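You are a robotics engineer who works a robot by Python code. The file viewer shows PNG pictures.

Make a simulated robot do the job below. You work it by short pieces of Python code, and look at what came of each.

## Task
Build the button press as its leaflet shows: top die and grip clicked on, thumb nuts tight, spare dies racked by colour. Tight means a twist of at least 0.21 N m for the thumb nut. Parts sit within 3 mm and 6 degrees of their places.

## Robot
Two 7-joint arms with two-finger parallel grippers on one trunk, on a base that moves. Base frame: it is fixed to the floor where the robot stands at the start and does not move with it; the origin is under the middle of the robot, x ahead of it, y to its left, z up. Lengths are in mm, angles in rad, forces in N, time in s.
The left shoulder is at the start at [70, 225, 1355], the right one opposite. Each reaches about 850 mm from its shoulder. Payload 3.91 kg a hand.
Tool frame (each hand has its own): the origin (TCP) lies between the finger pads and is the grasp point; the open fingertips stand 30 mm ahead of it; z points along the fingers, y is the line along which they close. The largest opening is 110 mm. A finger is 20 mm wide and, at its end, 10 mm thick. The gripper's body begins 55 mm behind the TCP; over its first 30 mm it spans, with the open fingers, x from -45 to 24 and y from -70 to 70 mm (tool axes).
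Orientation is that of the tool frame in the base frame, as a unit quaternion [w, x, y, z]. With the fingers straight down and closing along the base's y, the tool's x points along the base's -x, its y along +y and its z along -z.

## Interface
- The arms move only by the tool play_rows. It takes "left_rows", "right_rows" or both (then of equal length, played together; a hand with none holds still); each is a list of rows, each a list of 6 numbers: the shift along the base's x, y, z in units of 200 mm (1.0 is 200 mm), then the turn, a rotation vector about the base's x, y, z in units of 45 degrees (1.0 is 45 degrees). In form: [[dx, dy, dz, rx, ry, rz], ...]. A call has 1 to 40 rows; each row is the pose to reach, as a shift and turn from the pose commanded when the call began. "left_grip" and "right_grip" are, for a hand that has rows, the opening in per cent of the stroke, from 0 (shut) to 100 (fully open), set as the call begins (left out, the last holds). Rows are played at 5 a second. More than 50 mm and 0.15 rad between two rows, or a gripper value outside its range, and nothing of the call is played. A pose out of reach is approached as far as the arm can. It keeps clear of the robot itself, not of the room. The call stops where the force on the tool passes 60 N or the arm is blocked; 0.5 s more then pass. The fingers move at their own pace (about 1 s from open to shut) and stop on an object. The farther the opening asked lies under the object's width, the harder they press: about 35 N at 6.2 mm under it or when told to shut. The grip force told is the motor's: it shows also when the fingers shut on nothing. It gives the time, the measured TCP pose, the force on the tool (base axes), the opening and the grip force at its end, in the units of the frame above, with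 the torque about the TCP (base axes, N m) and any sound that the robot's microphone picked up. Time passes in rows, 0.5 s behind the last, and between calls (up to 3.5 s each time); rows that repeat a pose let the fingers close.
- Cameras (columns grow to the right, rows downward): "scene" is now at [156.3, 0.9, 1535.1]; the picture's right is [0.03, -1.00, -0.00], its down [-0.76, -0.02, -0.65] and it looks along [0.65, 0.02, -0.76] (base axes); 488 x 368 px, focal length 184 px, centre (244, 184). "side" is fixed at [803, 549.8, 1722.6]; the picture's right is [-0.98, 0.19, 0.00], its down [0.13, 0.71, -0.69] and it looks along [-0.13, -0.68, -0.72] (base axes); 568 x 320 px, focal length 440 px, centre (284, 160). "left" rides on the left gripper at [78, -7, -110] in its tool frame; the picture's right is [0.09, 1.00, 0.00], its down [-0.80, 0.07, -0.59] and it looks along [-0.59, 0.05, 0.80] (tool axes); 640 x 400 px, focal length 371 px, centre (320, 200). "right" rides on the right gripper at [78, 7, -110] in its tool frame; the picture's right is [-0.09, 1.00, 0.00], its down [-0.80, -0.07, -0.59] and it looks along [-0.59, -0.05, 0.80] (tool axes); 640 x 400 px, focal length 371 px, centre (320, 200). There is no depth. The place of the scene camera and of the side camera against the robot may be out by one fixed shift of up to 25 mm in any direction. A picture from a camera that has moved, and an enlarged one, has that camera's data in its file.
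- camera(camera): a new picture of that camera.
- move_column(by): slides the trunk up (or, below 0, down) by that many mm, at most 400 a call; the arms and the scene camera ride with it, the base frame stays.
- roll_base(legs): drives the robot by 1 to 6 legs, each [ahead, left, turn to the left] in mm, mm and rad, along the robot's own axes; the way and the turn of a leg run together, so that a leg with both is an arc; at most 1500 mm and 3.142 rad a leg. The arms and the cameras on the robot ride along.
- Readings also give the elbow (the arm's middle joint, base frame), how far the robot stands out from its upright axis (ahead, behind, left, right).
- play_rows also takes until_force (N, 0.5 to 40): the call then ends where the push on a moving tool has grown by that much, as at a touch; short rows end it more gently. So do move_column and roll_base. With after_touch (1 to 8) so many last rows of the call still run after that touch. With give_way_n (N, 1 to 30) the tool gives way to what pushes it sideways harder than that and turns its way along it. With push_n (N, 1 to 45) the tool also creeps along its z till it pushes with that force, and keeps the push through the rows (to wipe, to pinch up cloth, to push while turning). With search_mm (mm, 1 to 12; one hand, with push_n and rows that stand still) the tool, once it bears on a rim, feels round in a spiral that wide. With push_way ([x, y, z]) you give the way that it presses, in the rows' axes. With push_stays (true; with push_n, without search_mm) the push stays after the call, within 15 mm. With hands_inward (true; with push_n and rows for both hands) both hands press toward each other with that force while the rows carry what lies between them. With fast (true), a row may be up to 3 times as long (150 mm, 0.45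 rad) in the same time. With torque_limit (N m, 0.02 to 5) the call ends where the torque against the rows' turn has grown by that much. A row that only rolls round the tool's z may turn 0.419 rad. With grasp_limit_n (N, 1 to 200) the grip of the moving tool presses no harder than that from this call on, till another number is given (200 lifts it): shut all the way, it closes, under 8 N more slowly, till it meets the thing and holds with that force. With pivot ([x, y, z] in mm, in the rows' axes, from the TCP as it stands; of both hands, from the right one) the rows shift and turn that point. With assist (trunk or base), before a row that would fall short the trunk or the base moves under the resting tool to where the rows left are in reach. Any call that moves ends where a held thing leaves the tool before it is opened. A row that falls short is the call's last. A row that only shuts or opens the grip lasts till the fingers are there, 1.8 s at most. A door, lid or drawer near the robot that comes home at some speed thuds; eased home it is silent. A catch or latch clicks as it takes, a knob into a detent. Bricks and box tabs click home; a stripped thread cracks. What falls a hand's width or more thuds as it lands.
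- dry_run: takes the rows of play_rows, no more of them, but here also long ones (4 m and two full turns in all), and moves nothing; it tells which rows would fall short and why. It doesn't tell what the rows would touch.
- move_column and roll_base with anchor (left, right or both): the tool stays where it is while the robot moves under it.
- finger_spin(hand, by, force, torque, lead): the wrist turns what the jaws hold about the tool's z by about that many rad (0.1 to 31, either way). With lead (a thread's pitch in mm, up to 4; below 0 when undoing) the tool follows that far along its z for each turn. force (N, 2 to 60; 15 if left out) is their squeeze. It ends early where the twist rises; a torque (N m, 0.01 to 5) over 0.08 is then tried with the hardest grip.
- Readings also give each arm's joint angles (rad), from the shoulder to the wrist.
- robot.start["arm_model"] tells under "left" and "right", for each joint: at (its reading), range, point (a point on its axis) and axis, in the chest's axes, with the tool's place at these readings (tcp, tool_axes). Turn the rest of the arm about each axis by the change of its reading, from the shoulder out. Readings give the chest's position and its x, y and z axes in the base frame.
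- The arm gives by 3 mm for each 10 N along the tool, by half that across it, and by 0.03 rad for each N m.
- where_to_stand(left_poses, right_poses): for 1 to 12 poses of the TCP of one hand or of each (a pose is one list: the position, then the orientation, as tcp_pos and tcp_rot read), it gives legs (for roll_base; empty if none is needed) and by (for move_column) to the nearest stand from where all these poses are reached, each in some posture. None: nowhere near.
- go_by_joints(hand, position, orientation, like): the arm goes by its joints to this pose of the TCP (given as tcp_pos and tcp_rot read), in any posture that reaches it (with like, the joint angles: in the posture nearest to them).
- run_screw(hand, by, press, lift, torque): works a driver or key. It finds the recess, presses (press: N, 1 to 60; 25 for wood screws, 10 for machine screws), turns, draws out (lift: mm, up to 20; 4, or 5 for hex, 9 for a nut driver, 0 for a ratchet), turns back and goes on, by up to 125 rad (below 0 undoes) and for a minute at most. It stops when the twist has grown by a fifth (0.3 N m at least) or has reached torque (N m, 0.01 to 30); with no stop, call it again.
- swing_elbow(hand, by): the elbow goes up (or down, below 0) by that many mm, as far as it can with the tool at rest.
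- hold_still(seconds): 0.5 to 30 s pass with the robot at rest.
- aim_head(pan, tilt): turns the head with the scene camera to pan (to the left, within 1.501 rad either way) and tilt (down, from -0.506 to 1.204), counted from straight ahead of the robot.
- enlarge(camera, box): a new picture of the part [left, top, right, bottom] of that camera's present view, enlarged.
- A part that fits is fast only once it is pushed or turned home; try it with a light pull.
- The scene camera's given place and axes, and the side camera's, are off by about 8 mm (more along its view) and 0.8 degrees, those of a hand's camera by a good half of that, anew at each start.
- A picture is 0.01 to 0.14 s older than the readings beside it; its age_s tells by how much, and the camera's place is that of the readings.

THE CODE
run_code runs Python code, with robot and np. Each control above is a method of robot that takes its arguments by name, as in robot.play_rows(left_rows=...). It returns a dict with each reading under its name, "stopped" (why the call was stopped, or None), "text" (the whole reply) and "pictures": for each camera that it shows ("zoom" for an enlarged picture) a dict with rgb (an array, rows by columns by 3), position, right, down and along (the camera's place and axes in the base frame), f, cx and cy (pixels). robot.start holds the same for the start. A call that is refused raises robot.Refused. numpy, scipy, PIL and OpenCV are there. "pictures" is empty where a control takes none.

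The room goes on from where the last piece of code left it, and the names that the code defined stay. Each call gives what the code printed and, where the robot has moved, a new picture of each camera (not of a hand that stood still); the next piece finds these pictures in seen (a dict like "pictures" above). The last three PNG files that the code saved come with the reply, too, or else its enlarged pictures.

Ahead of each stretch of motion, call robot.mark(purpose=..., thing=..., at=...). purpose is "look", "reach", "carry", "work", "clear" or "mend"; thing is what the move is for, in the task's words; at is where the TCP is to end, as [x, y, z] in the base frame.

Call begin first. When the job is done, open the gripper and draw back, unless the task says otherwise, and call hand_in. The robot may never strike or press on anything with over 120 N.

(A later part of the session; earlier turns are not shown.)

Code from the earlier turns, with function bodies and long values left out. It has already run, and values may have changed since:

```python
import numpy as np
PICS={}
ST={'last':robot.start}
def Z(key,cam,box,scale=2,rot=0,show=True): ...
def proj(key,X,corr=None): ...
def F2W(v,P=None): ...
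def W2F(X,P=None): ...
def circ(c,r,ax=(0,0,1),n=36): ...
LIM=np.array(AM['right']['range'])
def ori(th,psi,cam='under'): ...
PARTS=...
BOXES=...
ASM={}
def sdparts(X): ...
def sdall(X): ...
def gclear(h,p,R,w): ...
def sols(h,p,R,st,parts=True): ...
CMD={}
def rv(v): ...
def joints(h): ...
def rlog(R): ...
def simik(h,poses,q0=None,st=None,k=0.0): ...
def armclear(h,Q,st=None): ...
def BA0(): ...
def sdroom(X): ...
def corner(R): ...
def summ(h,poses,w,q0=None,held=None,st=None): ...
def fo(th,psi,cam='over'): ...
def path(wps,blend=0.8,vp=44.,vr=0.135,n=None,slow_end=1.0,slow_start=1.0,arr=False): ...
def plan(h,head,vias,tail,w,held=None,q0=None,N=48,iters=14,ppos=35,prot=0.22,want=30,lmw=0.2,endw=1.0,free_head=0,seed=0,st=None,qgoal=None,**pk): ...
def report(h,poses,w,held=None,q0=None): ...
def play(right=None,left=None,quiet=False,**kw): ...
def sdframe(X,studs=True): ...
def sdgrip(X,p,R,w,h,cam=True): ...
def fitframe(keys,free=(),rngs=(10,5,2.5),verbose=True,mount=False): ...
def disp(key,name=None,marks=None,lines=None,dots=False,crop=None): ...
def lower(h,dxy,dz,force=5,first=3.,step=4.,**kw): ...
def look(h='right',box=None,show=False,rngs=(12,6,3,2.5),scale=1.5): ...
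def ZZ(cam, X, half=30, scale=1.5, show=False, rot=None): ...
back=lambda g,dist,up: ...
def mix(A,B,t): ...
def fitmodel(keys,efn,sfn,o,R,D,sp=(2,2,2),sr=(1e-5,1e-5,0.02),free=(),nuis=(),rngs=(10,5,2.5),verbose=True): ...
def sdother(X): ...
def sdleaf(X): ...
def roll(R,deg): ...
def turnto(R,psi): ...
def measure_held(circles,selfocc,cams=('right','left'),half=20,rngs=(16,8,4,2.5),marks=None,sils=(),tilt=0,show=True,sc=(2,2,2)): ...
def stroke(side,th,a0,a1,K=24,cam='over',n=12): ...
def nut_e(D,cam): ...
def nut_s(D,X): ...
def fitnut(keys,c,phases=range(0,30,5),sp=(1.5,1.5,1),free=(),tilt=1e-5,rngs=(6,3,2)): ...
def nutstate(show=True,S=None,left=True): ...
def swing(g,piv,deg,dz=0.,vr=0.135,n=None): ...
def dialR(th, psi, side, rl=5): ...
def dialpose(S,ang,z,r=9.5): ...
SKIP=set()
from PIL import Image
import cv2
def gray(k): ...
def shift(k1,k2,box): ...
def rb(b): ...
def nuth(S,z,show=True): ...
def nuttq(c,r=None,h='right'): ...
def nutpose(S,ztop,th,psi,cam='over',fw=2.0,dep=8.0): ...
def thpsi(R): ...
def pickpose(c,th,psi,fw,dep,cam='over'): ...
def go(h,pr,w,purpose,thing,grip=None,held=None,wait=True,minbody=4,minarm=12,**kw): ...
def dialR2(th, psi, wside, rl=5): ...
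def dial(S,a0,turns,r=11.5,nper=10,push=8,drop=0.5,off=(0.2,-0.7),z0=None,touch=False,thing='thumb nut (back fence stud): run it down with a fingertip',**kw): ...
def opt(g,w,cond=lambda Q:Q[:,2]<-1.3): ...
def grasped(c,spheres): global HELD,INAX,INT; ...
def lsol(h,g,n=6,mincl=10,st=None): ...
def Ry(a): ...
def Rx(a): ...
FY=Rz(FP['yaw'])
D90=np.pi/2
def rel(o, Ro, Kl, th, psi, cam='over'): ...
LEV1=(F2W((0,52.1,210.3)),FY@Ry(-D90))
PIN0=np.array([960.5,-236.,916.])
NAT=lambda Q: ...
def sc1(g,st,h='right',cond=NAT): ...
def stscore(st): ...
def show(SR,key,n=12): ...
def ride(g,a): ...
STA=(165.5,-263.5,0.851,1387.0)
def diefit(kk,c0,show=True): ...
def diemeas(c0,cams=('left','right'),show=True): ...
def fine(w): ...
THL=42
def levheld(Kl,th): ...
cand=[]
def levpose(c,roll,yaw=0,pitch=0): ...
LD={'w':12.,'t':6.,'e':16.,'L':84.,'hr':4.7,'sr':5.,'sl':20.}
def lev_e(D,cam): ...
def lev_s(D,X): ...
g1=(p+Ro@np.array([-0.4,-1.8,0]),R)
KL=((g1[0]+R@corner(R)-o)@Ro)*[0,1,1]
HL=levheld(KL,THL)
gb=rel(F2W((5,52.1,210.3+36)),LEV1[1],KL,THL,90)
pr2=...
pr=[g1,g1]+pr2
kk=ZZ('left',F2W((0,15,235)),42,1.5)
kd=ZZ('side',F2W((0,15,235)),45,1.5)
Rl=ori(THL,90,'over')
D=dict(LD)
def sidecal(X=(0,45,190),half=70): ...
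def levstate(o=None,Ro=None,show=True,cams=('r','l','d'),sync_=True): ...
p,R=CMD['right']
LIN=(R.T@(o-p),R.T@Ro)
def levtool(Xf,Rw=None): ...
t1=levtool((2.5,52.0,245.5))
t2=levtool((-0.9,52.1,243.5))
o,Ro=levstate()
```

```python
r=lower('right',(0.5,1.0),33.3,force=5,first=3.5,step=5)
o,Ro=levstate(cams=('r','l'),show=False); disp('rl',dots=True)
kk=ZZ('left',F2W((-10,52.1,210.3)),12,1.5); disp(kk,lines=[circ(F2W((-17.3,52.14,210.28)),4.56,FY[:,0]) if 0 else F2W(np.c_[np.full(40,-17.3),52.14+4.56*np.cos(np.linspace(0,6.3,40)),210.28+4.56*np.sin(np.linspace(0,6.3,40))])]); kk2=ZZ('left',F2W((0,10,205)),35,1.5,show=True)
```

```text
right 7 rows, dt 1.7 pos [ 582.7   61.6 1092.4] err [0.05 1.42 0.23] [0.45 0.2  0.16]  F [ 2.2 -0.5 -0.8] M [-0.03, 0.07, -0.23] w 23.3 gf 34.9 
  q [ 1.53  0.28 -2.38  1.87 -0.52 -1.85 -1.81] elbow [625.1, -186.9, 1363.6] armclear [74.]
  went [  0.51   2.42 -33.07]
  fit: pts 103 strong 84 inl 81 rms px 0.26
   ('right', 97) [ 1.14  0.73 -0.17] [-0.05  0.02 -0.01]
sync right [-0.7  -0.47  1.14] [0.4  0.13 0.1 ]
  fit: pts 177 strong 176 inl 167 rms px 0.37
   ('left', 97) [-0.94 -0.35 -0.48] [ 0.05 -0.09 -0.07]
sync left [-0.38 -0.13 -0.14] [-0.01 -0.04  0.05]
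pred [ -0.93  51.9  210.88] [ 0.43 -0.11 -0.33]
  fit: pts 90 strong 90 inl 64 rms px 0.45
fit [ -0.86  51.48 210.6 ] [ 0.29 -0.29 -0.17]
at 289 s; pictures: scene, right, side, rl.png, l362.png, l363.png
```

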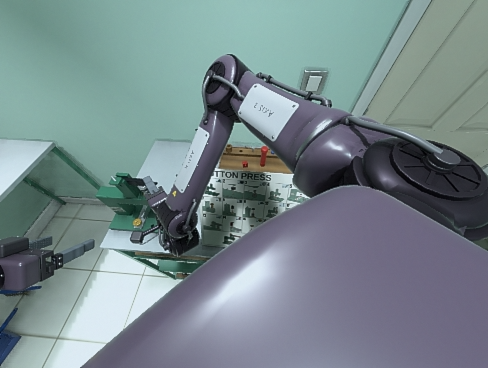

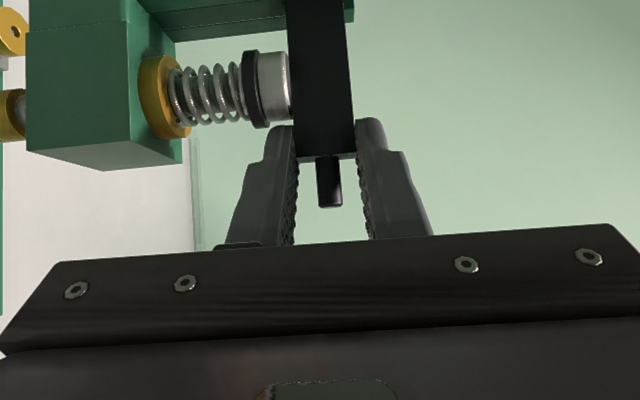

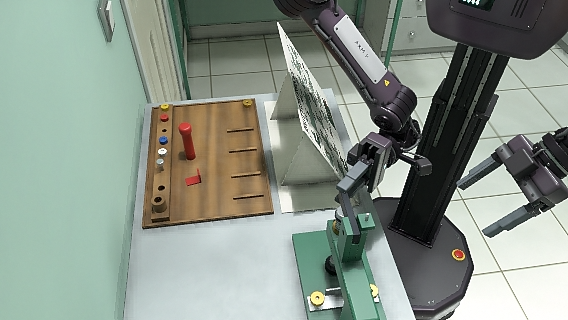

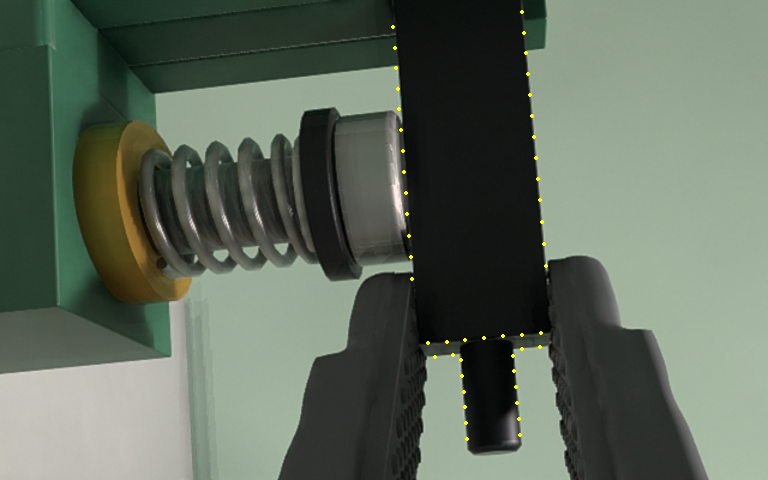

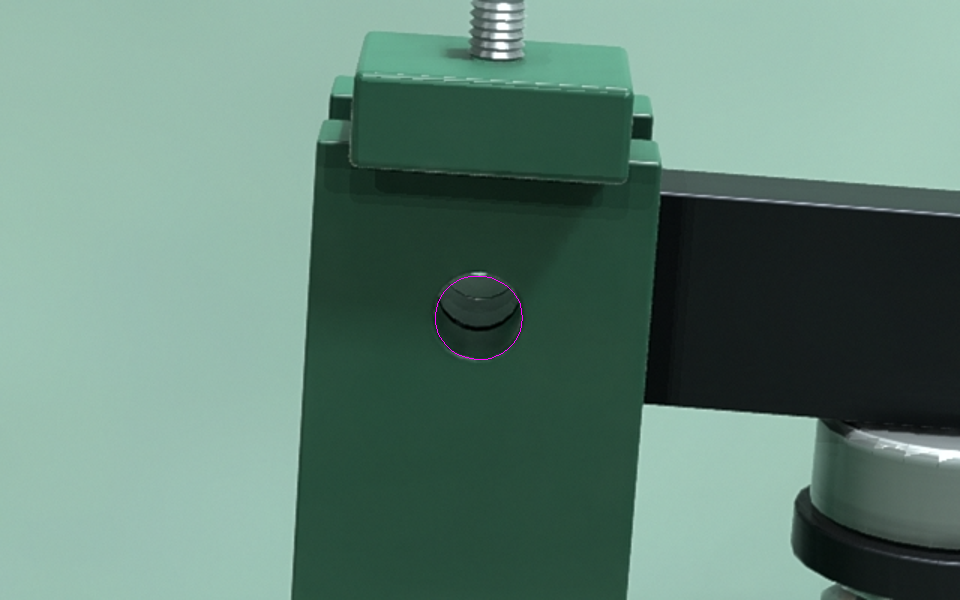

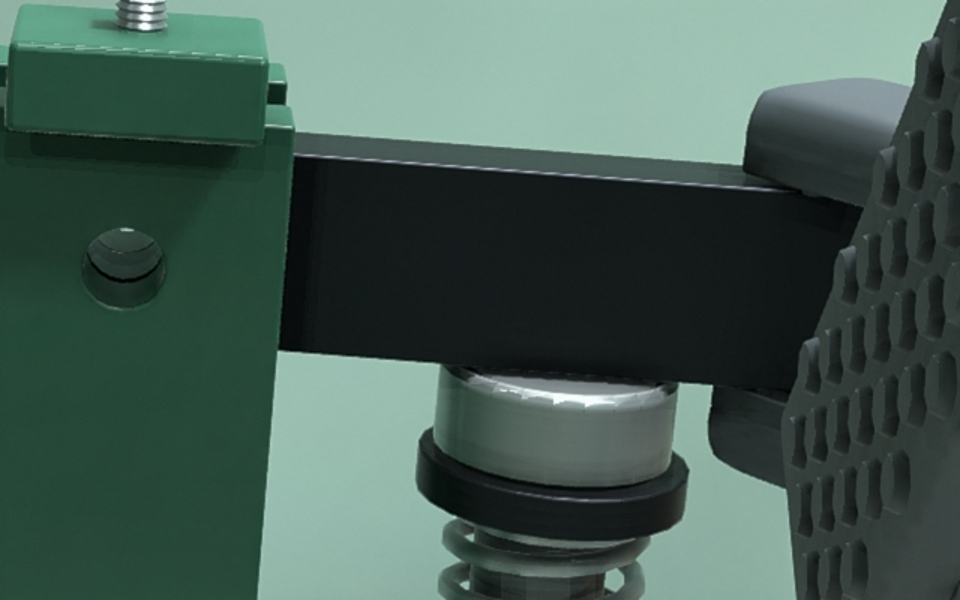

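```python
def acirc(a,b,c_,r,n=50): t=np.linspace(0,2*np.pi,n); return F2W(np.c_[np.full(n,a),b+r*np.cos(t),c_+r*np.sin(t)])
def holeview(name='hv.png',over=()):
    ims=[]
    for i in range(3):
        kk=ZZ('left',F2W((-10,52.1,210.3)),8,1); ims.append(PICS[kk]['rgb'].astype(float))
    im=np.mean(ims,0); u=proj(kk,F2W((-12,52.14,210.3))); x0,y0=int(u[0])-45,int(u[1])-45; S=10
    cr=np.clip((im[y0:y0+90,x0:x0+90]-10)*3.0,0,255).astype(np.uint8); cr=cv2.resize(cr,None,fx=S,fy=S,interpolation=cv2.INTER_CUBIC)
    for X,col in over:
        for q in (proj(kk,X)-[x0,y0])*S: cv2.circle(cr,(int(q[0]),int(q[1])),2,col,-1)
    Image.fromarray(cr[::-1,::-1]).save(name)
holeview(over=[(acirc(-17.3,52.14,210.28,4.56),(255,0,255)),(acirc(-6.6,52.14,210.28,4.56),(255,255,0)),(acirc(5.4,52.14,210.28,4.56),(0,255,255))])
```

```text
at 289 s; pictures: hv.png
```

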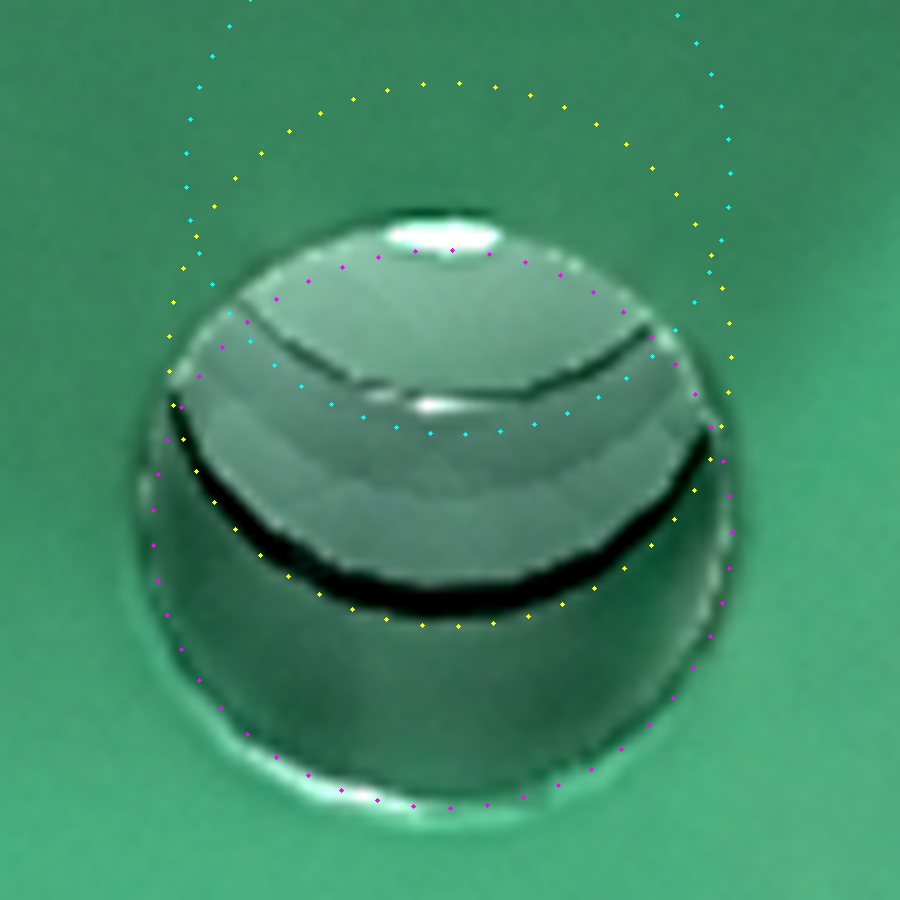

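```python
ASM['lever']=[(-6.6,-32.3,198.3),(5.6,68,222.4)]; ASM['spigot']=[(-5.3,-52.5,205.4),(4.5,-32,215.2)]
OBS2=(F2W((-150,185,270)),fo(38,-42,'under')); CM=dict(CMD); CMD['left']=OBS2; pp_=PARTS.pop('pin')
def pinframe(atop,ro,b=52.14,c_=210.28): return (F2W((atop,b,c_)),FY@Rx(np.radians(ro))@Ry(-D90))
for th in (25,35,45):
    print('pick',th,' | '.join('%d:%s'%(psi,opt(rel(PIN0,np.eye(3),(0,0,-9),th,psi),28,NAT)) for psi in range(-40,81,20)))
    for at in(-28.5,-70):
        print('place',th,at,' | '.join('%d:%s'%(ro,opt(rel(*pinframe(at,ro),(0,0,-9),th,180),24,NAT)) for ro in(0,15,30,45,60)))
PARTS['pin']=pp_; CMD.update(CM); ST['other']='right'; print(summ('left',path([CMD['left'],OBS2]),88)); ST['other']='left'
```

```text
pick 25 -40:b13 f22 c52 l0.38 | -20:b-1 f22 c66 l0.49 | 0:b4 f21 c70 l0.45 | 20:b-4 f23 c66 l0.52 | 40:b-1 f23 c65 l0.48 | 60:b2 f23 c55 l0.73 | 80:b-2 f23 c28 l0.19
place 25 -28.5 0:b25 f2 c44 l0.02 | 15:b27 f2 c63 l0.08 | 30:b37 f2 c63 l0.14 | 45:b52 f-1 c61 l0.18 | 60:b48 f-3 c78 l0.18
place 25 -70 0:b14 f36 - | 15:b23 f34 c83 l0.02 | 30:b28 f32 c78 l0.07 | 45:b37 f31 c76 l0.10 | 60:b49 f31 c92 l0.10
pick 35 -40:b14 f23 c52 l0.37 | -20:b-1 f23 c67 l0.44 | 0:b-8 f9 c67 l0.48 | 20:b-14 f10 c61 l0.49 | 40:b-13 f13 c57 l0.50 | 60:b-3 f6 c57 l0.47 | 80:b-11 f17 c33 l0.28
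place 35 -28.5 0:b25 f2 c42 l0.05 | 15:b39 f2 c57 l0.14 | 30:b55 f2 c43 l0.23 | 45:b59 f-2 c46 l0.29 | 60:b61 f-3 c61 l0.32
place 35 -70 0:b14 f36 - | 15:b24 f34 c71 l0.07 | 30:b36 f32 c57 l0.16 | 45:b49 f31 c53 l0.22 | 60:b64 f31 c76 l0.23
pick 45 -40:b17 f23 c63 l0.40 | -20:b-1 f23 c62 l0.49 | 0:b-14 f4 c64 l0.43 | 20:b-13 f-4 c53 l0.53 | 40:b-15 f-0 c50 l0.49 | 60:b-14 f-6 c51 l0.38 | 80:b-11 f16 c37 l0.59
place 45 -28.5 0:b41 f2 c43 l0.07 | 15:b55 f2 c49 l0.19 | 30:b55 f-0 c45 l0.29 | 45:b56 f-3 c39 l0.27 | 60:b52 f-4 c56 l0.43
place 45 -70 0:b17 f36 - | 15:b33 f34 c61 l0.13 | 30:b48 f32 c40 l0.26 | 45:b63 f31 c50 l0.33 | 60:b79 f31 c60 l0.40
{'n': 7, 'err': 0.0, 'arm': 223, 'at': 0, 'lm': 0.36, 'j': 3, 'lat': 6, 'dq': 0.19, 'qend': array([ 1.86,  0.59, -2.21,  1.22, -0.64,  0.88,  0.93]), 'el': array([  91.,  227., 1449.])}
at 289 s; pictures: none, as the robot has not moved
```

```python
OBS2=(F2W((-160,215,275)),fo(38,-46,'under')); CM=dict(CMD); CMD['left']=OBS2; pp_=PARTS.pop('pin')
for th in (30,38):
    print('pick',th,' | '.join('%d:%s'%(psi,opt(rel(PIN0,np.eye(3),(0,0,-9),th,psi),28,NAT)) for psi in range(-110,-29,15)))
    for at in(-28.5,-70):
        print('place',th,at,' | '.join('%d:%s'%(ro,opt(rel(*pinframe(at,ro),(0,0,-9),th,180),24,NAT)) for ro in(10,20,25,30,35)))
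    lsol('right',rel(PIN0,np.eye(3),(0,0,-9),th,-65),n=3); print(); lsol('right',rel(*pinframe(-70,25),(0,0,-9),th,180),n=4)
PARTS['pin']=pp_; CMD.update(CM); ST['other']='right'; print(summ('left',path([CMD['left'],OBS2]),88)); ST['other']='left'
```

```text
pick 30 -110:b-15 f21 - | -95:b4 f23 - | -80:b13 f23 - | -65:b21 f23 c46 l0.28 | -50:b20 f23 c47 l0.30 | -35:b10 f23 c57 l0.46
place 30 -28.5 10:b61 f2 c68 l0.09 | 20:b60 f2 c59 l0.14 | 25:b60 f2 c55 l0.16 | 30:b60 f2 c52 l0.18 | 35:b60 f1 c51 l0.20
place 30 -70 10:b52 f35 c84 l0.02 | 20:b58 f33 c74 l0.07 | 25:b62 f33 c70 l0.09 | 30:b66 f32 c67 l0.11 | 35:b69 f32 c64 l0.13
     [ 0.93  0.56 -0.46  0.32 -0.61 -1.25 -0.79] 46 0.28 el [ 638. -295. 1248.]
     [ 0.88  0.37 -0.11  0.29  0.62 -1.23 -1.98] 36 0.26 el [ 612. -258. 1227.]
     [1.24 0.36 2.34 0.28 0.63 0.92 2.39] 37 0.22 el [ 638. -246. 1286.]

     [ 1.01  0.09 -1.54  1.45 -0.03 -1.92  2.39] 70 0.09 el [ 552. -172. 1229.]
     [ 1.12  0.05 -1.77  1.41  0.56 -1.94  1.98] 82 0.06 el [ 554. -155. 1254.]
     [ 0.9   0.04 -1.31  1.4  -0.61 -1.95  2.79] 76 0.06 el [ 532. -175. 1207.]
pick 38 -110:b-24 f18 - | -95:b4 f23 - | -80:b15 f23 - | -65:b26 f23 c50 l0.34 | -50:b22 f23 c52 l0.34 | -35:b11 f23 c53 l0.38
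place 38 -28.5 10:b58 f2 c60 l0.12 | 20:b57 f2 c47 l0.19 | 25:b57 f2 c42 l0.23 | 30:b57 f1 c39 l0.26 | 35:b57 f0 c42 l0.28
place 38 -70 10:b55 f35 c74 l0.06 | 20:b64 f33 c61 l0.12 | 25:b69 f33 c56 l0.16 | 30:b73 f32 c51 l0.19 | 35:b78 f32 c47 l0.22
     [ 0.88  0.51 -0.5   0.38 -0.31 -1.36 -0.97] 50 0.34 el [ 626. -289. 1232.]
     [ 0.9   0.38 -0.35  0.25  0.47 -1.28 -1.71] 31 0.21 el [ 610. -254. 1227.]
     [1.19 0.32 2.34 0.23 0.48 1.05 2.33] 31 0.19 el [ 629. -240. 1271.]

     [ 0.94  0.15 -1.41  1.54 -0.05 -1.85  2.32] 56 0.16 el [ 559. -193. 1214.]
     [ 1.05  0.13 -1.63  1.51  0.54 -1.87  1.91] 63 0.13 el [ 565. -177. 1238.]
     [ 0.84  0.09 -1.19  1.5  -0.64 -1.88  2.72] 64 0.13 el [ 536. -192. 1194.]
     [ 1.17  0.03 -1.87  1.4   1.13 -1.97  1.51] 88 0.04 el [ 554. -147. 1267.]
{'n': 8, 'err': 0.0, 'arm': 224, 'at': 0, 'lm': 0.28, 'j': 3, 'lat': 7, 'dq': 0.2, 'qend': array([ 1.85,  0.52, -2.29,  1.05, -0.65,  1.05,  0.82]), 'el': array([ 111.,  222., 1450.])}
at 289 s; pictures: none, as the robot has not moved
```

```python
import inspect
print(PARTS); print(BOXES); print(ASM); print(SKIP); print(STA, ST.get('other'))
for h in ['left','right']: print(h,CMD[h][0].round(1),W2F(CMD[h][0]).round(1),thpsi(CMD[h][1]) ,joints(h).round(2))
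```

```text
{'nut3': [716.3845934533012, -468.26142566105307, 13.8, 868.6, 883.4], 'white': [958.7615787137472, -289.90796915106637, 11, 883.8, 897], 'blue': [957.3604738644079, -335.3477065896194, 11, 883.8, 897], 'red': [954.6421661189054, -426.7137112732388, 11, 883.8, 897], 'yellow': [953.5813031941318, -473.0335204184693, 11, 883.8, 897], 'grip': [np.float64(889.5854585114598), np.float64(-285.4421158678409), 16, 868.6, 982], 'ramstand': [963.0547697228684, -115.39102417708274, 16.5, 883.8, 917], 'pin': [960.0075251935615, -234.93786958599765, 9, 883.8, 916.5]}
{'keeper': [array([ 863. , -211.5,  868.6]), array([ 906. , -186.5,  872.6])], 'keeper2': [array([ 863. , -213.5,  868.6]), array([ 871. , -188.5,  897.6])], 'rack': [array([ 934. , -498. ,  868.6]), array([984. , -85. , 883.8])], 'r1': [array([ 719.55, -133.46,  868.6 ]), array([ 793.39, -122.39,  874.6 ])], 'r2': [array([ 716.6, -198.3,  868.6]), array([ 791.5, -190. ,  874.6])], 'r3': [array([ 714.99, -290.5 ,  868.6 ]), array([ 788.91, -281.04,  874.6 ])], 'r4': [array([ 712.63, -371.35,  868.6 ]), array([ 786.32, -360.37,  874.6 ])], 'rimL': [array([ 696., -495.,  863.]), array([702.4, -90. , 875. ])]}
{'holder': (0, 0, 20, 0, 16.4), 'die': (0.7, -0.7, 11, 16, 28.5), 'fence': [(-70, 60, 0), (70.5, 90, 7.2)], 'wall': [(-33.8, 60, 0), (34.3, 64, 29.2)], 'washF': (-54.05, 74.93, 9, 7, 12.2), 'washB': (54.05, 74.93, 9, 7, 12.2), 'nutF': (-54.0, 74.95, 13.7, 12.2, 28.2), 'nutB': (54.05, 74.93, 13.7, 12.2, 28.1), 'bush': (0, 0, 17, 141, 149.2), 'spring': (0, 0, 12.4, 149, 181.5), 'ring': (-0.5, 0, 15.9, 181.5, 186.3), 'ramhead': (-0.3, 0, 14, 186.3, 197), 'ramtip': (-0.2, -0.2, 8, 82, 102), 'tdie': (-0.2, -0.7, 11, 62.5, 82.8), 'lever': [(-6.6, -32.3, 198.3), (5.6, 68, 222.4)], 'spigot': [(-5.3, -52.5, 205.4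), (4.5, -32, 215.2)]}
set()
(165.5, -263.5, 0.851, 1387.0) left
left [ 386.2  171.7 1151.9] [-216.4   61.3  268.6] (40, 0) [ 1.91  1.12 -2.08  2.2  -0.63 -0.12  1.7 ]
right [ 582.    59.9 1093.3] [-17.7 -45.2 210. ] (91, 42) [ 1.53  0.28 -2.38  1.87 -0.52 -1.85 -1.82]
at 289 s; pictures: none, as the robot has not moved
```

```python
for c in ['scene','side','right']:
    Image.fromarray(robot.camera(camera=c)['pictures'][c]['rgb']).resize((1100,int(1100*{'scene':368/488,'side':320/568,'right':400/640}[c]))).save(c+'_now.png')
```

```text
at 289 s; pictures: scene_now.png, side_now.png, right_now.png
```

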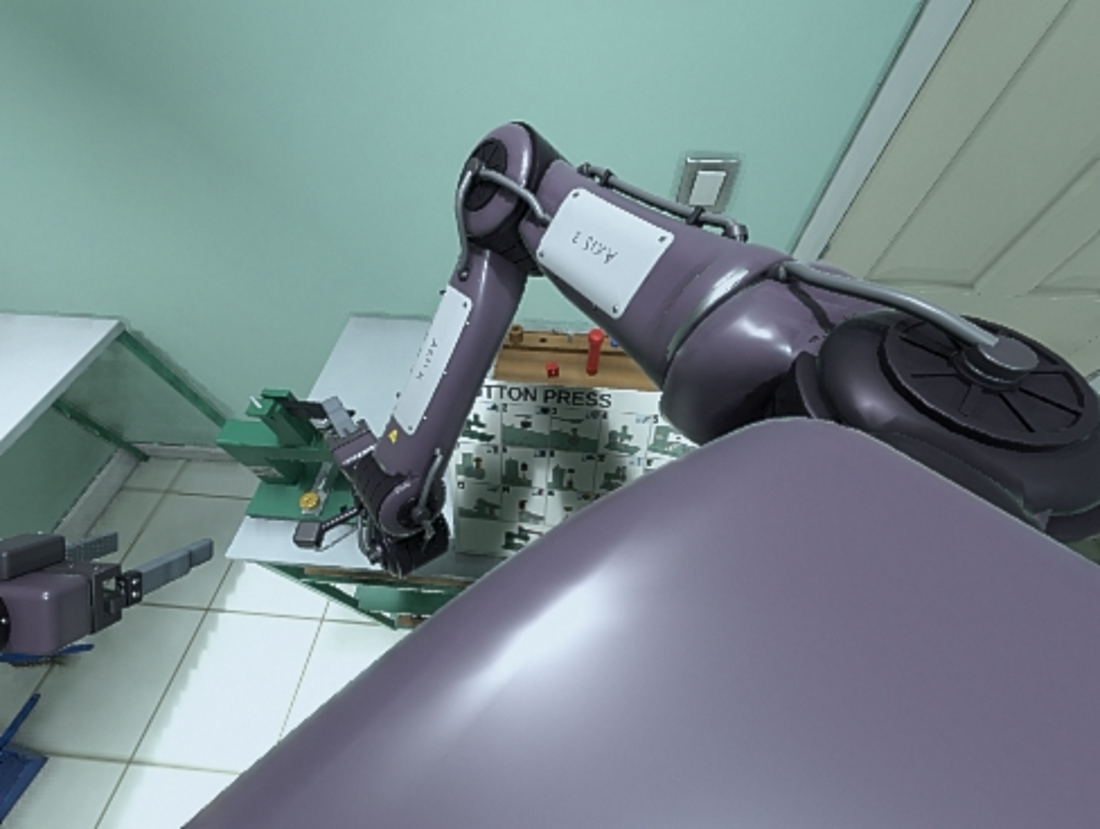

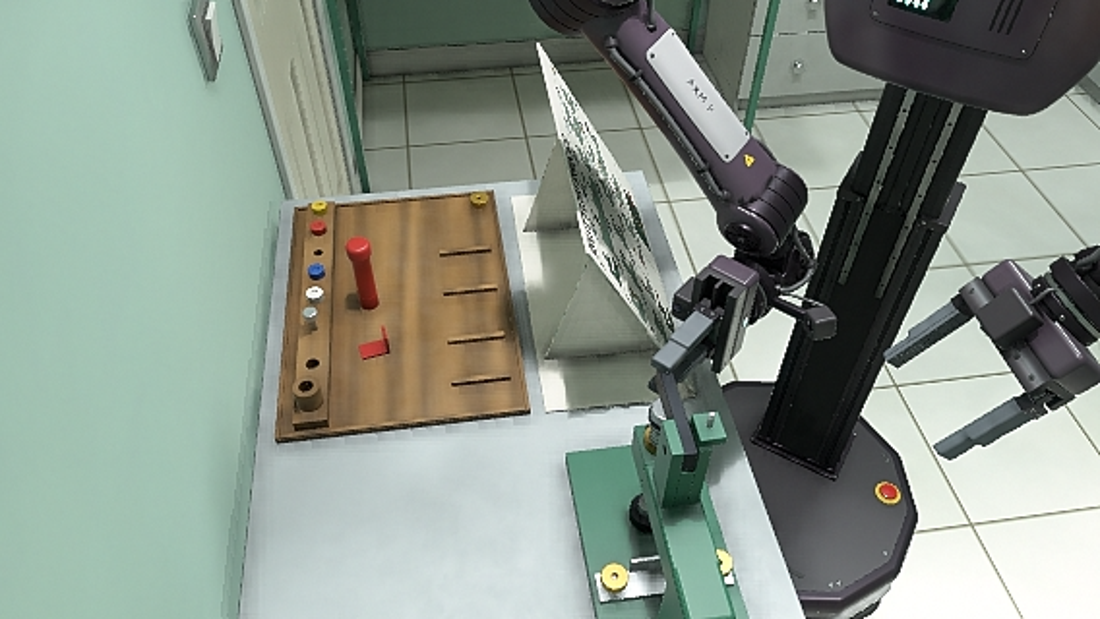

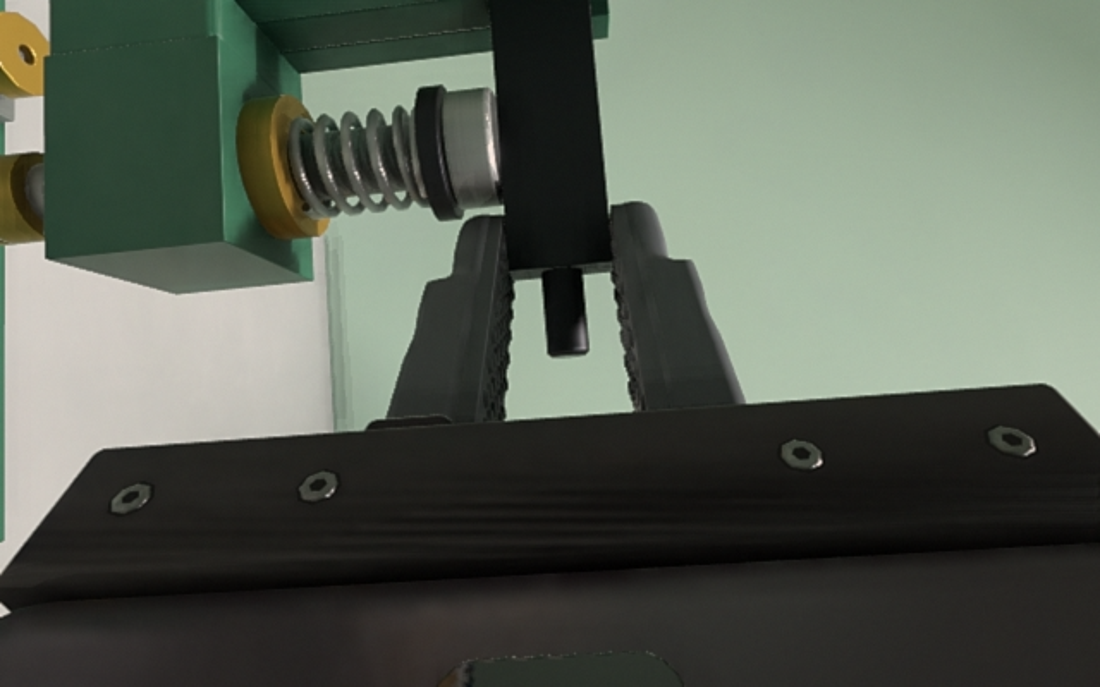

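```python
print(PIN0, LIM.round(2).tolist())
pin_=PARTS.pop('pin')
for th in (20,30,38,48):
  for ro in (-30,-15,0,15,30,150,165,180,195,210):
    out=[]
    for cam in ('over','under'):
        g=rel(*pinframe(-28.5,ro),(0,0,-9),th,180,cam); b,f=gclear('right',*g,18)
        Q,cl,lm,pw=sols('right',*g,STA)
        if len(Q):
            i=np.argmax(np.minimum(cl,150*lm)); out.append('b%.0f f%.1f c%.0f l%.2f %s'%(b.min(),f.min(),cl[i],lm[i],Q[i].round(1)))
        else: out.append('-')
    print(th,ro,' | '.join(out))
PARTS['pin']=pin_
```

```text
[ 960.5 -236.   916. ] [[-1.15, 2.97], [-0.4, 2.57], [-2.57, 2.57], [0.03, 2.51], [-1.47, 1.47], [-2.01, 2.01], [-3.0, 3.0]]
20 -30 - | -
20 -15 - | -
20 0 - | -
20 15 b-12 f2.2 c-56 l0.02 [ 1.  -0.  -1.4  1.2 -0.7 -2.   2.7] | b-12 f2.2 c-56 l0.02 [ 1.   0.  -1.4  1.2 -0.6 -2.  -0.5]
20 30 b-12 f2.2 c-52 l0.07 [ 1.   0.1 -1.5  1.3 -0.6 -1.9  2.9] | b-12 f2.2 c-52 l0.02 [ 1.   0.  -1.3  1.2 -0.9 -2.   0. ]
20 150 - | -
20 165 - | -
20 180 - | -
20 195 - | -
20 210 - | -
30 -30 - | -
30 -15 - | -
30 0 b-13 f2.2 c-30 l0.02 [ 1.1  0.  -1.6  1.2  0.5 -2.   1.5] | b-13 f2.2 c-30 l0.02 [ 1.1  0.  -1.6  1.2  0.4 -2.  -1.6]
30 15 b-12 f2.2 c-32 l0.06 [ 1.1  0.1 -1.8  1.3  0.8 -1.9  1.6] | b-12 f2.2 c-32 l0.06 [ 1.1  0.1 -1.8  1.3  0.7 -1.9 -1.5]
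30 30 b-12 f2.2 c-39 l0.02 [ 1.2 -0.  -2.1  1.3  1.3 -2.   1.5] | b-12 f2.2 c-39 l0.04 [ 1.2  0.  -2.   1.3  1.2 -2.  -1.6]
30 150 - | -
30 165 - | -
30 180 - | -
30 195 - | -
30 210 - | -
38 -30 - | -
38 -15 - | -
38 0 b-5 f2.2 c-28 l0.03 [ 1.   0.  -1.5  1.3  0.5 -2.   1.4] | b-5 f2.2 c-28 l0.03 [ 1.   0.1 -1.4  1.3  0.4 -2.  -1.6]
38 15 b-8 f2.2 c-28 l0.02 [ 1.1  0.  -1.8  1.3  1.2 -2.   1.2] | b-8 f2.2 c-28 l0.05 [ 1.1  0.1 -1.7  1.3  1.1 -2.  -1.8]
38 30 b-9 f1.1 c-17 l0.05 [ 0.8  0.  -1.   1.4 -1.4 -1.9 -2.9] | b-6 f1.1 c-17 l0.02 [ 0.8  0.  -0.9  1.4 -1.4 -1.9  0.2]
38 150 - | -
38 165 - | -
38 180 - | -
38 195 - | -
38 210 - | -
48 -30 - | -
48 -15 - | -
48 0 b-13 f2.2 c4 l0.06 [ 0.9  0.1 -1.2  1.3  0.3 -1.9  1.5] | b4 f2.2 c4 l0.06 [ 0.9  0.1 -1.2  1.3  0.3 -1.9 -1.6]
48 15 b-12 f0.9 c3 l0.10 [ 1.8 -0.2 -2.2  1.3 -1.4 -0.2 -2.2] | b-0 f0.9 c3 l0.03 [ 1.8 -0.2 -2.1  1.3 -1.4 -0.3  0.9]
48 30 b-13 f-0.8 c6 l0.11 [ 1.   0.2 -1.6  1.5  1.4 -1.7  1.1] | b6 f-0.8 c6 l0.20 [ 1.   0.2 -1.6  1.5  1.3 -1.7 -1.9]
48 150 b31 f1.3 c38 l0.08 [ 0.6 -0.3  0.1  0.2 -1.2  1.7  0.7] | b31 f1.3 c38 l0.08 [ 0.6 -0.3  0.1  0.1 -1.2  1.7 -2.4]
48 165 - | -
48 180 - | -
48 195 - | -
48 210 - | -
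at 289 s; pictures: none, as the robot has not moved
```

```python
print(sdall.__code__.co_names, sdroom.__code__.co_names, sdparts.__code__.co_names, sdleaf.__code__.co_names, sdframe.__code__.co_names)
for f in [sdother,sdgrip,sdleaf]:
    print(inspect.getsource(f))
print(sdroom(CMD['left'][0][None]), sdleaf(CMD['left'][0][None]), sdparts(CMD['left'][0][None]))
```

```text
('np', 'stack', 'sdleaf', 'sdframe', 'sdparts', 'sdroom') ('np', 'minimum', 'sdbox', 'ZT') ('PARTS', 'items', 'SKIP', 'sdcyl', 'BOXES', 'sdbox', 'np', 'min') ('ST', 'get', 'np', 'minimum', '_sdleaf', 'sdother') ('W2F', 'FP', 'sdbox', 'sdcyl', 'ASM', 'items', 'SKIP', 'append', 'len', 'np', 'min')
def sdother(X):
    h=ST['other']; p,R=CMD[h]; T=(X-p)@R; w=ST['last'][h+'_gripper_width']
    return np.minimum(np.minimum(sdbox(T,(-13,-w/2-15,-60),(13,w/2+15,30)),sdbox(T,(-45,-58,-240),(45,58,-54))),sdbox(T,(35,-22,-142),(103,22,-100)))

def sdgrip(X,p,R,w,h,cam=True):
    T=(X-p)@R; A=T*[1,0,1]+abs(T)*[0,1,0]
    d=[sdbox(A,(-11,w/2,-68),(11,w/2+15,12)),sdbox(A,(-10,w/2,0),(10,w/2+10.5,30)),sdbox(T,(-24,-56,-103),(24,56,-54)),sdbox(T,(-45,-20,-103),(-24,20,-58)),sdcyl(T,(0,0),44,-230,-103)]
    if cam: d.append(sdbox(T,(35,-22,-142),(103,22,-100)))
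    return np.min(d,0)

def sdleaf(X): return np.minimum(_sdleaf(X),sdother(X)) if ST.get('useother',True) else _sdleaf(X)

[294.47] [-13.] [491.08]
at 289 s; pictures: none, as the robot has not moved
```

```python
import contextlib
@contextlib.contextmanager
def leftat(g):
    old=CMD['left']; CMD['left']=g
    try: yield
    finally: CMD['left']=old
pin_=PARTS.pop('pin')
with leftat(OBS2):
 for th in (20,30,38,48):
  for ro in (-15,0,15,30):
    out=[]
    for cam in ('over','under'):
        g=rel(*pinframe(-28.5,ro),(0,0,-9),th,180,cam); b,f=gclear('right',*g,18)
        Q,cl,lm,pw=sols('right',*g,STA)
        if len(Q):
            i=np.argmax(np.minimum(cl,150*lm)); out.append('b%.0f f%.1f c%.0f l%.2f %s'%(b.min(),f.min(),cl[i],lm[i],Q[i].round(1)))
        else: out.append('-')
    print(th,ro,' | '.join(out))
for th in (25,32,38,45):
  for psi in (-90,-75,-60,-45,-30,85,100):
    out=[]
    for cam in ('over','under'):
        g=rel(PIN0,np.eye(3),(0,0,-9),th,psi,cam); b,f=gclear('right',*g,30)
        Q,cl,lm,pw=sols('right',*g,STA)
        if len(Q):
            i=np.argmax(np.minimum(cl,150*lm)); out.append('b%.0f f%.1f c%.0f l%.2f %s'%(b.min(),f.min(),cl[i],lm[i],Q[i].round(1)))
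        else: out.append('-')
    print(th,psi,' | '.join(out))
PARTS['pin']=pin_
```

```text
20 -15 - | -
20 0 - | -
20 15 b61 f2.2 c79 l0.05 [ 1.1  0.  -1.6  1.3 -0.  -2.   2.3] | b61 f2.2 c79 l0.05 [ 1.1  0.  -1.6  1.3  0.  -2.  -0.9]
20 30 b65 f2.2 c74 l0.09 [ 1.1  0.1 -1.7  1.3  0.  -1.9  2.5] | b65 f2.2 c74 l0.09 [ 1.1  0.1 -1.7  1.3  0.  -1.9 -0.6]
30 -15 - | -
30 0 b56 f2.2 c69 l0.04 [ 1.   0.  -1.4  1.3  0.1 -2.   1.8] | b56 f2.2 c70 l0.03 [ 1.   0.  -1.4  1.3 -0.  -2.  -1.2]
30 15 b60 f2.2 c63 l0.11 [ 1.   0.1 -1.5  1.4  0.  -1.9  2.1] | b60 f2.2 c63 l0.10 [ 1.   0.1 -1.5  1.4  0.1 -1.9 -1. ]
30 30 b60 f2.2 c52 l0.18 [ 1.   0.2 -1.6  1.5 -0.  -1.8  2.5] | b60 f2.2 c52 l0.17 [ 1.   0.2 -1.6  1.5  0.  -1.8 -0.7]
38 -15 - | -
38 0 b59 f2.2 c73 l0.05 [ 0.9  0.  -1.3  1.3  0.  -2.   1.8] | b59 f2.2 c73 l0.05 [ 0.9  0.1 -1.3  1.3  0.1 -2.  -1.4]
38 15 b57 f2.2 c54 l0.16 [ 0.9  0.2 -1.3  1.5  0.  -1.9  2. ] | b57 f2.2 c53 l0.15 [ 0.9  0.2 -1.3  1.5  0.  -1.9 -1.1]
38 30 b57 f1.1 c39 l0.26 [ 1.   0.3 -1.5  1.6  0.2 -1.7  2.2] | b57 f1.1 c38 l0.25 [ 1.   0.3 -1.5  1.6  0.1 -1.8 -0.8]
48 -15 - | -
48 0 b52 f2.2 c73 l0.07 [ 0.9  0.  -1.1  1.4  0.1 -1.9  1.6] | b52 f2.2 c73 l0.06 [ 0.8  0.  -1.1  1.4  0.  -1.9 -1.4]
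48 15 b53 f0.9 c49 l0.20 [ 0.8  0.2 -1.1  1.5  0.1 -1.8  1.8] | b53 f0.9 c49 l0.20 [ 0.8  0.2 -1.1  1.5  0.  -1.8 -1.2]
48 30 b54 f-0.8 c44 l0.31 [ 1.   0.2 -1.5  1.6  1.1 -1.7  1.3] | b54 f-0.8 c46 l0.31 [ 0.8  0.2 -1.   1.6 -1.1 -1.7 -0.2]
25 -90 - | -
25 -75 b13 f23.2 c41 l0.29 [ 0.9  0.5 -0.1  0.3  0.2 -1.4 -1.4] | b13 f23.2 c40 l0.29 [ 0.9  0.5 -0.1  0.3  0.1 -1.4  1.7]
25 -60 b20 f23.2 c39 l0.28 [ 0.9  0.3  0.1  0.3  0.8 -1.1 -2.3] | b20 f23.2 c39 l0.29 [ 0.9  0.3  0.1  0.3  0.8 -1.1  0.8]
25 -45 b16 f22.4 c57 l0.42 [ 1.3  0.6 -2.1  0.5 -1.   0.   0.1] | b16 f22.4 c44 l0.29 [ 1.4  0.2  2.3  0.8  0.5  0.5 -1.2]
25 -30 b6 f21.9 c61 l0.50 [ 1.3  0.8 -2.1  0.8 -0.9 -0.1 -0.1] | b6 f21.9 c45 l0.28 [ 1.1  0.9 -1.4  0.7 -1.  -0.4  2.7]
25 85 b-3 f23.2 c22 l0.60 [ 0.8  0.4  1.   0.6  0.2 -1.4  1.3] | b-3 f23.2 c22 l0.56 [ 0.8  0.4  1.   0.6  0.4 -1.4 -2. ]
25 100 b-4 f23.2 c0 l0.18 [ 0.9  0.6  0.9  0.2 -0.2 -1.3  1.5] | b-4 f23.2 c0 l0.25 [ 0.8  0.6  0.9  0.3 -0.2 -1.3 -1.7]
32 -90 - | -
32 -75 - | -
32 -60 b26 f23.2 c46 l0.29 [ 1.   0.6 -0.6  0.3 -0.8 -1.2 -0.6] | b26 f23.2 c42 l0.29 [ 1.3  0.2  2.3  0.5  0.5  0.8 -0.9]
32 -45 b17 f23.2 c64 l0.40 [ 1.3  0.6 -2.1  0.5 -1.1 -0.1  0.2] | b17 f23.2 c41 l0.31 [ 1.4  0.1  2.3  0.8  0.4  0.5 -1.2]
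32 -30 b6 f23.1 c62 l0.43 [ 1.4  0.8 -2.1  0.9 -0.9 -0.2  0. ] | b6 f23.1 c41 l0.31 [ 1.4  0.   2.3  1.   0.3  0.3 -1.5]
32 85 b-6 f20.6 c23 l0.56 [ 0.8  0.4  1.2  0.6  0.2 -1.4  1.2] | b-6 f20.6 c24 l0.52 [ 0.8  0.4  1.2  0.6  0.4 -1.4 -2.1]
32 100 - | -
38 -90 - | -
38 -75 - | -
38 -60 b30 f23.2 c48 l0.33 [ 0.9  0.6 -0.7  0.4 -0.6 -1.2 -0.7] | b30 f23.2 c49 l0.33 [ 0.9  0.6 -0.7  0.4 -0.6 -1.2  2.5]
38 -45 b19 f23.2 c60 l0.38 [ 1.2  0.6 -2.1  0.5 -1.1 -0.2  0.2] | b19 f23.2 c37 l0.26 [ 1.4  0.1  2.3  0.9  0.2  0.5 -1.3]
38 -30 b7 f23.2 c59 l0.43 [ 1.3  0.8 -2.1  0.9 -0.9 -0.4  0.1] | b7 f23.2 c35 l0.24 [ 1.   0.9 -1.3  0.9 -0.9 -0.8  2.8]
38 85 b-5 f20.3 c24 l0.52 [ 0.8  0.4  1.3  0.6  0.1 -1.4  1.2] | b-5 f20.3 c25 l0.53 [ 0.8  0.4  1.3  0.6  0.1 -1.4 -1.9]
38 100 - | -
45 -90 - | -
45 -75 - | -
45 -60 b36 f23.2 c51 l0.32 [ 0.9  0.5 -0.7  0.4 -0.5 -1.3 -0.8] | b36 f23.2 c50 l0.33 [ 0.9  0.5 -0.7  0.4 -0.5 -1.3  2.3]
45 -45 b21 f23.2 c60 l0.39 [ 1.1  0.6 -1.6  0.5 -1.1 -0.7 -0. ] | b21 f23.2 c34 l0.21 [ 1.2  0.4 -2.3  0.4 -1.1 -0.1 -2.8]
45 -30 b7 f23.2 c54 l0.37 [ 1.3  0.7 -2.2  0.9 -0.9 -0.5  0.2] | b7 f23.2 c32 l0.21 [ 0.9  0.9 -1.3  0.9 -0.9 -0.9  2.8]
45 85 b-6 f20.3 c24 l0.23 [ 0.9  0.9 -1.5  0.3 -0.5  1.  -2.4] | b-6 f20.3 c25 l0.25 [ 0.9  0.9 -1.5  0.3 -0.5  1.   0.8]
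45 100 - | -
at 289 s; pictures: none, as the robot has not moved
```

```python
g=CMD['right']; TH=38; PS=-50
pin_=PARTS['pin']
PICK=rel(PIN0,np.eye(3),(0,0,-9.5),TH,PS); HOV=(PICK[0]+[0,0,22],PICK[1])
b1=back(g,40,0); b2=back(g,48,25)
v1=(np.array([600,25,1175.]),mix(g[1],PICK[1],0.3)); v2=(np.array([760,-50,1130.]),mix(g[1],PICK[1],0.7)); v3=(np.array([900,-175,1020.]),PICK[1])
pr1=plan('right',[g,b1],[v1,v2,v3],[(HOV[0]+[0,0,20],HOV[1]),HOV],30,iters=20,prot=0.2,lmw=0.12,slow_end=1.4,slow_start=2.0)
report('right',pr1,30)
Q,e=simik('right',pr1)
for (p,R),q in list(zip(pr1,Q))[::2]: print(p.round(),thpsi(R),q.round(2),[round(x.min(),1) for x in gclear('right',p,R,30)])
```

```text
cost 19.4 {'n': 28, 'err': 0.0, 'arm': 36, 'at': 11, 'lm': 0.09, 'j': 6, 'lat': 1, 'dq': 0.16, 'qend': array([ 1.12,  0.63, -1.35,  0.44, -1.14, -0.76, -0.13]), 'el': array([ 652., -292., 1281.])}
body[leaf,frame,parts,room] [61. 64. 36. 40.] fing [91.  3. 13. 36.]
[ 574.   53. 1093.] (91, 42) [ 1.52  0.29 -2.38  1.89 -0.52 -1.86 -1.82] [np.float64(60.8), np.float64(2.9)]
[ 562.   39. 1109.] (88, 43) [ 1.55  0.35 -2.34  2.   -0.5  -1.87 -1.81] [np.float64(71.6), np.float64(4.2)]
[ 588.   50. 1153.] (81, 45) [ 1.73  0.51 -2.3   2.13 -0.48 -1.63 -1.7 ] [np.float64(68.2), np.float64(17.4)]
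[ 616.   62. 1199.] (75, 49) [ 1.91  0.68 -2.28  2.19 -0.44 -1.32 -1.6 ] [np.float64(72.2), np.float64(61.5)]
[ 662.   67. 1234.] (71, 51) [ 1.98  0.87 -2.2   2.16 -0.45 -1.04 -1.52] [np.float64(101.0), np.float64(108.8)]
[ 745.   47. 1223.] (69, 41) [ 1.92  0.95 -2.15  2.02 -0.5  -0.99 -1.38] [np.float64(67.1), np.float64(129.9)]
[ 829.   26. 1207.] (66, 31) [ 1.84  0.96 -2.08  1.81 -0.6  -0.93 -1.22] [np.float64(64.6), np.float64(157.6)]
[ 910.    3. 1190.] (63, 20) [ 1.74  0.91 -2.    1.52 -0.7  -0.84 -1.06] [np.float64(120.1), np.float64(82.3)]
[ 943.  -24. 1159.] (61, 8) [ 1.62  0.84 -1.9   1.34 -0.83 -0.88 -0.82] [np.float64(109.7), np.float64(51.6)]
[ 946.  -54. 1123.] (60, -3) [ 1.48  0.77 -1.78  1.21 -1.01 -0.97 -0.53] [np.float64(117.3), np.float64(53.2)]
[ 948.  -84. 1086.] (58, -15) [ 1.36  0.69 -1.64  1.01 -1.14 -1.02 -0.29] [np.float64(101.1), np.float64(46.8)]
[ 950. -115. 1048.] (54, -27) [ 1.26  0.6  -1.53  0.78 -1.2  -1.02 -0.13] [np.float64(80.0), np.float64(40.6)]
[ 952. -173. 1009.] (46, -39) [ 1.19  0.63 -1.42  0.63 -1.22 -0.92 -0.06] [np.float64(57.2), np.float64(37.1)]
[ 954. -228.  972.] (38, -48) [ 1.13  0.66 -1.34  0.5  -1.19 -0.78 -0.09] [np.float64(39.8), np.float64(26.8)]
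at 289 s; pictures: none, as the robot has not moved
```

```python
holeview('hv0.png')
robot.mark(purpose='clear',thing='lever',at=CMD['right'][0].tolist())
r=play(right=[CMD['right']],right_grip=27)
holeview('hv1.png')
a=np.array(Image.open('hv0.png')); b=np.array(Image.open('hv1.png')); Image.fromarray(np.concatenate([a,b],1)).resize((1200,600)).save('hv01.png')
import os; os.remove('hv0.png'); os.remove('hv1.png')
```

```text
right 1 rows, dt 1.1 pos [ 582.    60.8 1091.6] err [ 0.04  0.94 -1.74] [-0.63 -0.12  0.68]  F [0.  0.2 0.5] M [0.01, -0.02, -0.01] w 29.3 gf 0.0 
  q [ 1.54  0.28 -2.38  1.87 -0.52 -1.84 -1.81] elbow [626.6, -188.4, 1364.2] armclear [76.]
  >> None ['left_mean force: [0.16, -0.05, 0.16]', 'right_mean force: [0.81, -0.27, -0.01]']
at 290 s; pictures: scene, right, side, hv01.png
```

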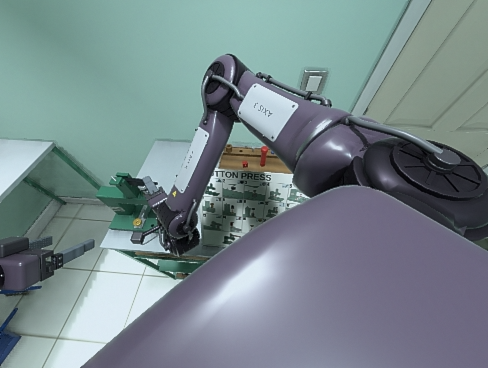

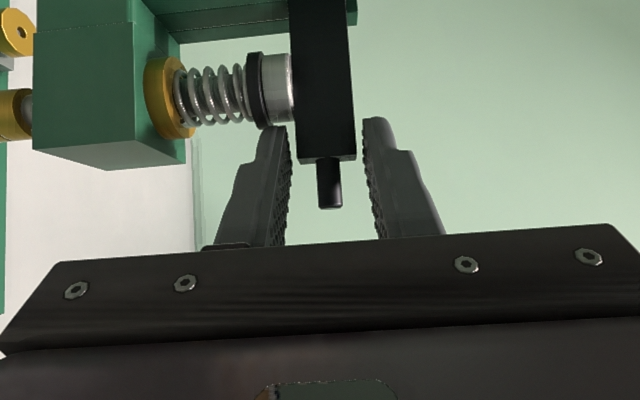

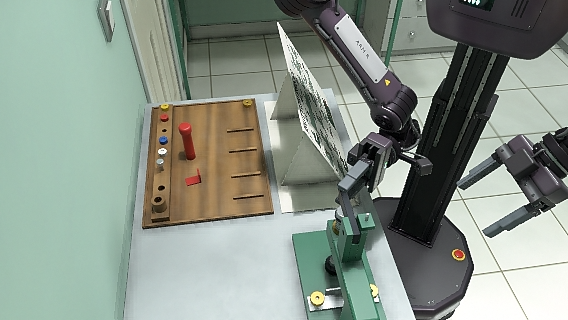

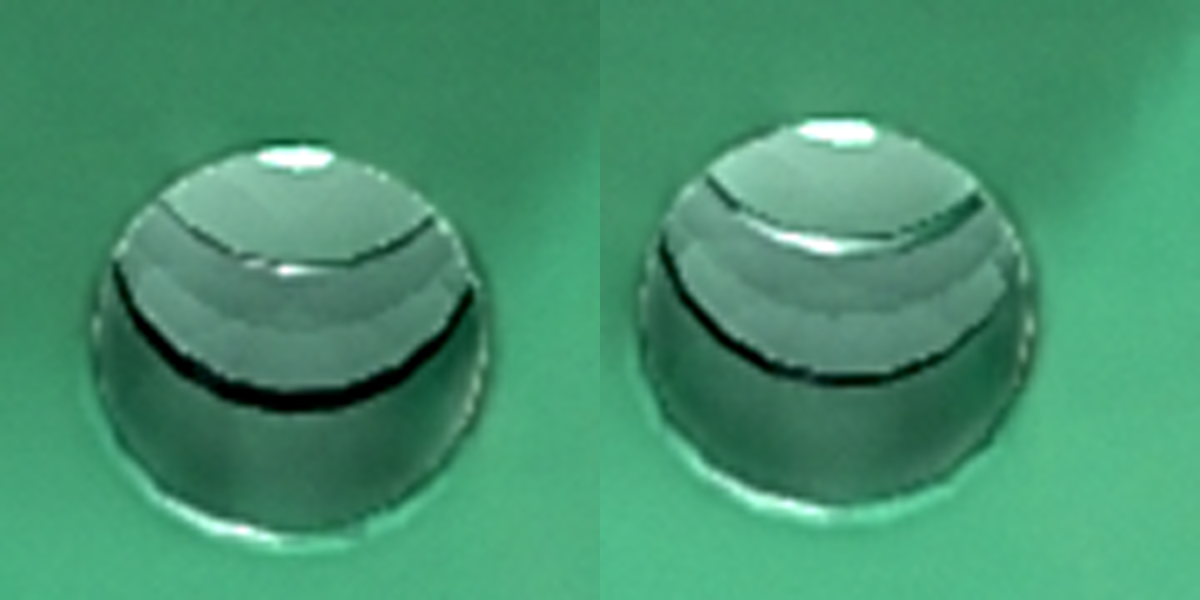

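```python
g=CMD['right']
b1=back(g,46,1); 
def tryp(vs,show=True):
    pr=path([g,b1]+vs+[(HOV[0]+[0,0,22],HOV[1]),HOV],slow_end=1.4,slow_start=2.0)
    print(summ('right',pr,30)); report('right',pr,30)
    if show:
        Q,e=simik('right',pr); ac=armclear('right',Q)[0]
        for (p,R),q,a_ in list(zip(pr,Q,ac))[::2]: print(p.round(),thpsi(R),q.round(2),[round(float(x.min()),1) for x in gclear('right',p,R,30)],round(a_))
    return pr
vs=[(np.array([560,35,1135.]),mix(g[1],PICK[1],0.07)),(np.array([650,45,1205.]),ori(74,48,'over')@rv([0,0,0]) if False else mix(g[1],PICK[1],0.25)),(np.array([850,-10,1170.]),mix(g[1],PICK[1],0.55)),(np.array([935,-150,1030.]),mix(g[1],PICK[1],0.9))]
pr1=tryp(vs)
```

```text
{'n': 24, 'err': 25.4, 'arm': -12, 'at': 23, 'lm': 0.0, 'j': 6, 'lat': 3, 'dq': 0.81, 'qend': array([ 0.59,  0.47, -0.28,  0.79,  0.61, -1.37, -2.06]), 'el': array([ 588., -322., 1175.])}
body[leaf,frame,parts,room] [47. 37. 36. 40.] fing [90.  3. 13. 36.]
[ 574.   53. 1093.] (91, 42) [ 1.52  0.29 -2.38  1.89 -0.52 -1.86 -1.82] [60.9, 2.9] 72
[ 554.   33. 1111.] (92, 39) [ 1.47  0.34 -2.29  1.97 -0.48 -1.99 -1.88] [69.3, 12.8] 58
[ 588.   38. 1156.] (93, 28) [ 1.58  0.39 -2.31  1.99 -0.1  -2.   -2.07] [47.5, 28.7] 65
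[ 639.   42. 1192.] (93, 17) [ 1.43  0.61 -1.93  1.93 -0.43 -2.   -1.87] [36.6, 61.9] 50
[ 701.   31. 1196.] (91, 6) [ 1.51  0.58 -2.08  1.8   0.1  -2.   -2.06] [39.1, 73.1] 54
[ 768.   13. 1184.] (87, -4) [ 1.41  0.65 -1.95  1.64  0.23 -1.95 -2.05] [51.7, 107.3] 35
[ 832.   -7. 1171.] (81, -14) [ 1.27  0.67 -1.75  1.44  0.35 -1.87 -2.07] [59.8, 138.4] 24
[ 869.  -41. 1139.] (73, -23) [ 1.12  0.68 -1.54  1.3   0.47 -1.83 -2.06] [87.3, 125.6] 29
[ 893.  -81. 1099.] (65, -30) [ 0.95  0.66 -1.29  1.18  0.58 -1.78 -2.06] [92.1, 98.7] 24
[ 918. -122. 1058.] (55, -38) [ 0.79  0.61 -0.97  1.05  0.66 -1.69 -2.07] [103.9, 72.9] 20
[ 940. -174. 1015.] (45, -44) [ 0.66  0.54 -0.6   0.93  0.67 -1.55 -2.08] [64.3, 49.6] 8
[ 954. -228.  973.] (38, -48) [ 0.58  0.49 -0.29  0.84  0.63 -1.42 -2.08] [39.8, 26.8] -8
at 290 s; pictures: none, as the robot has not moved
```

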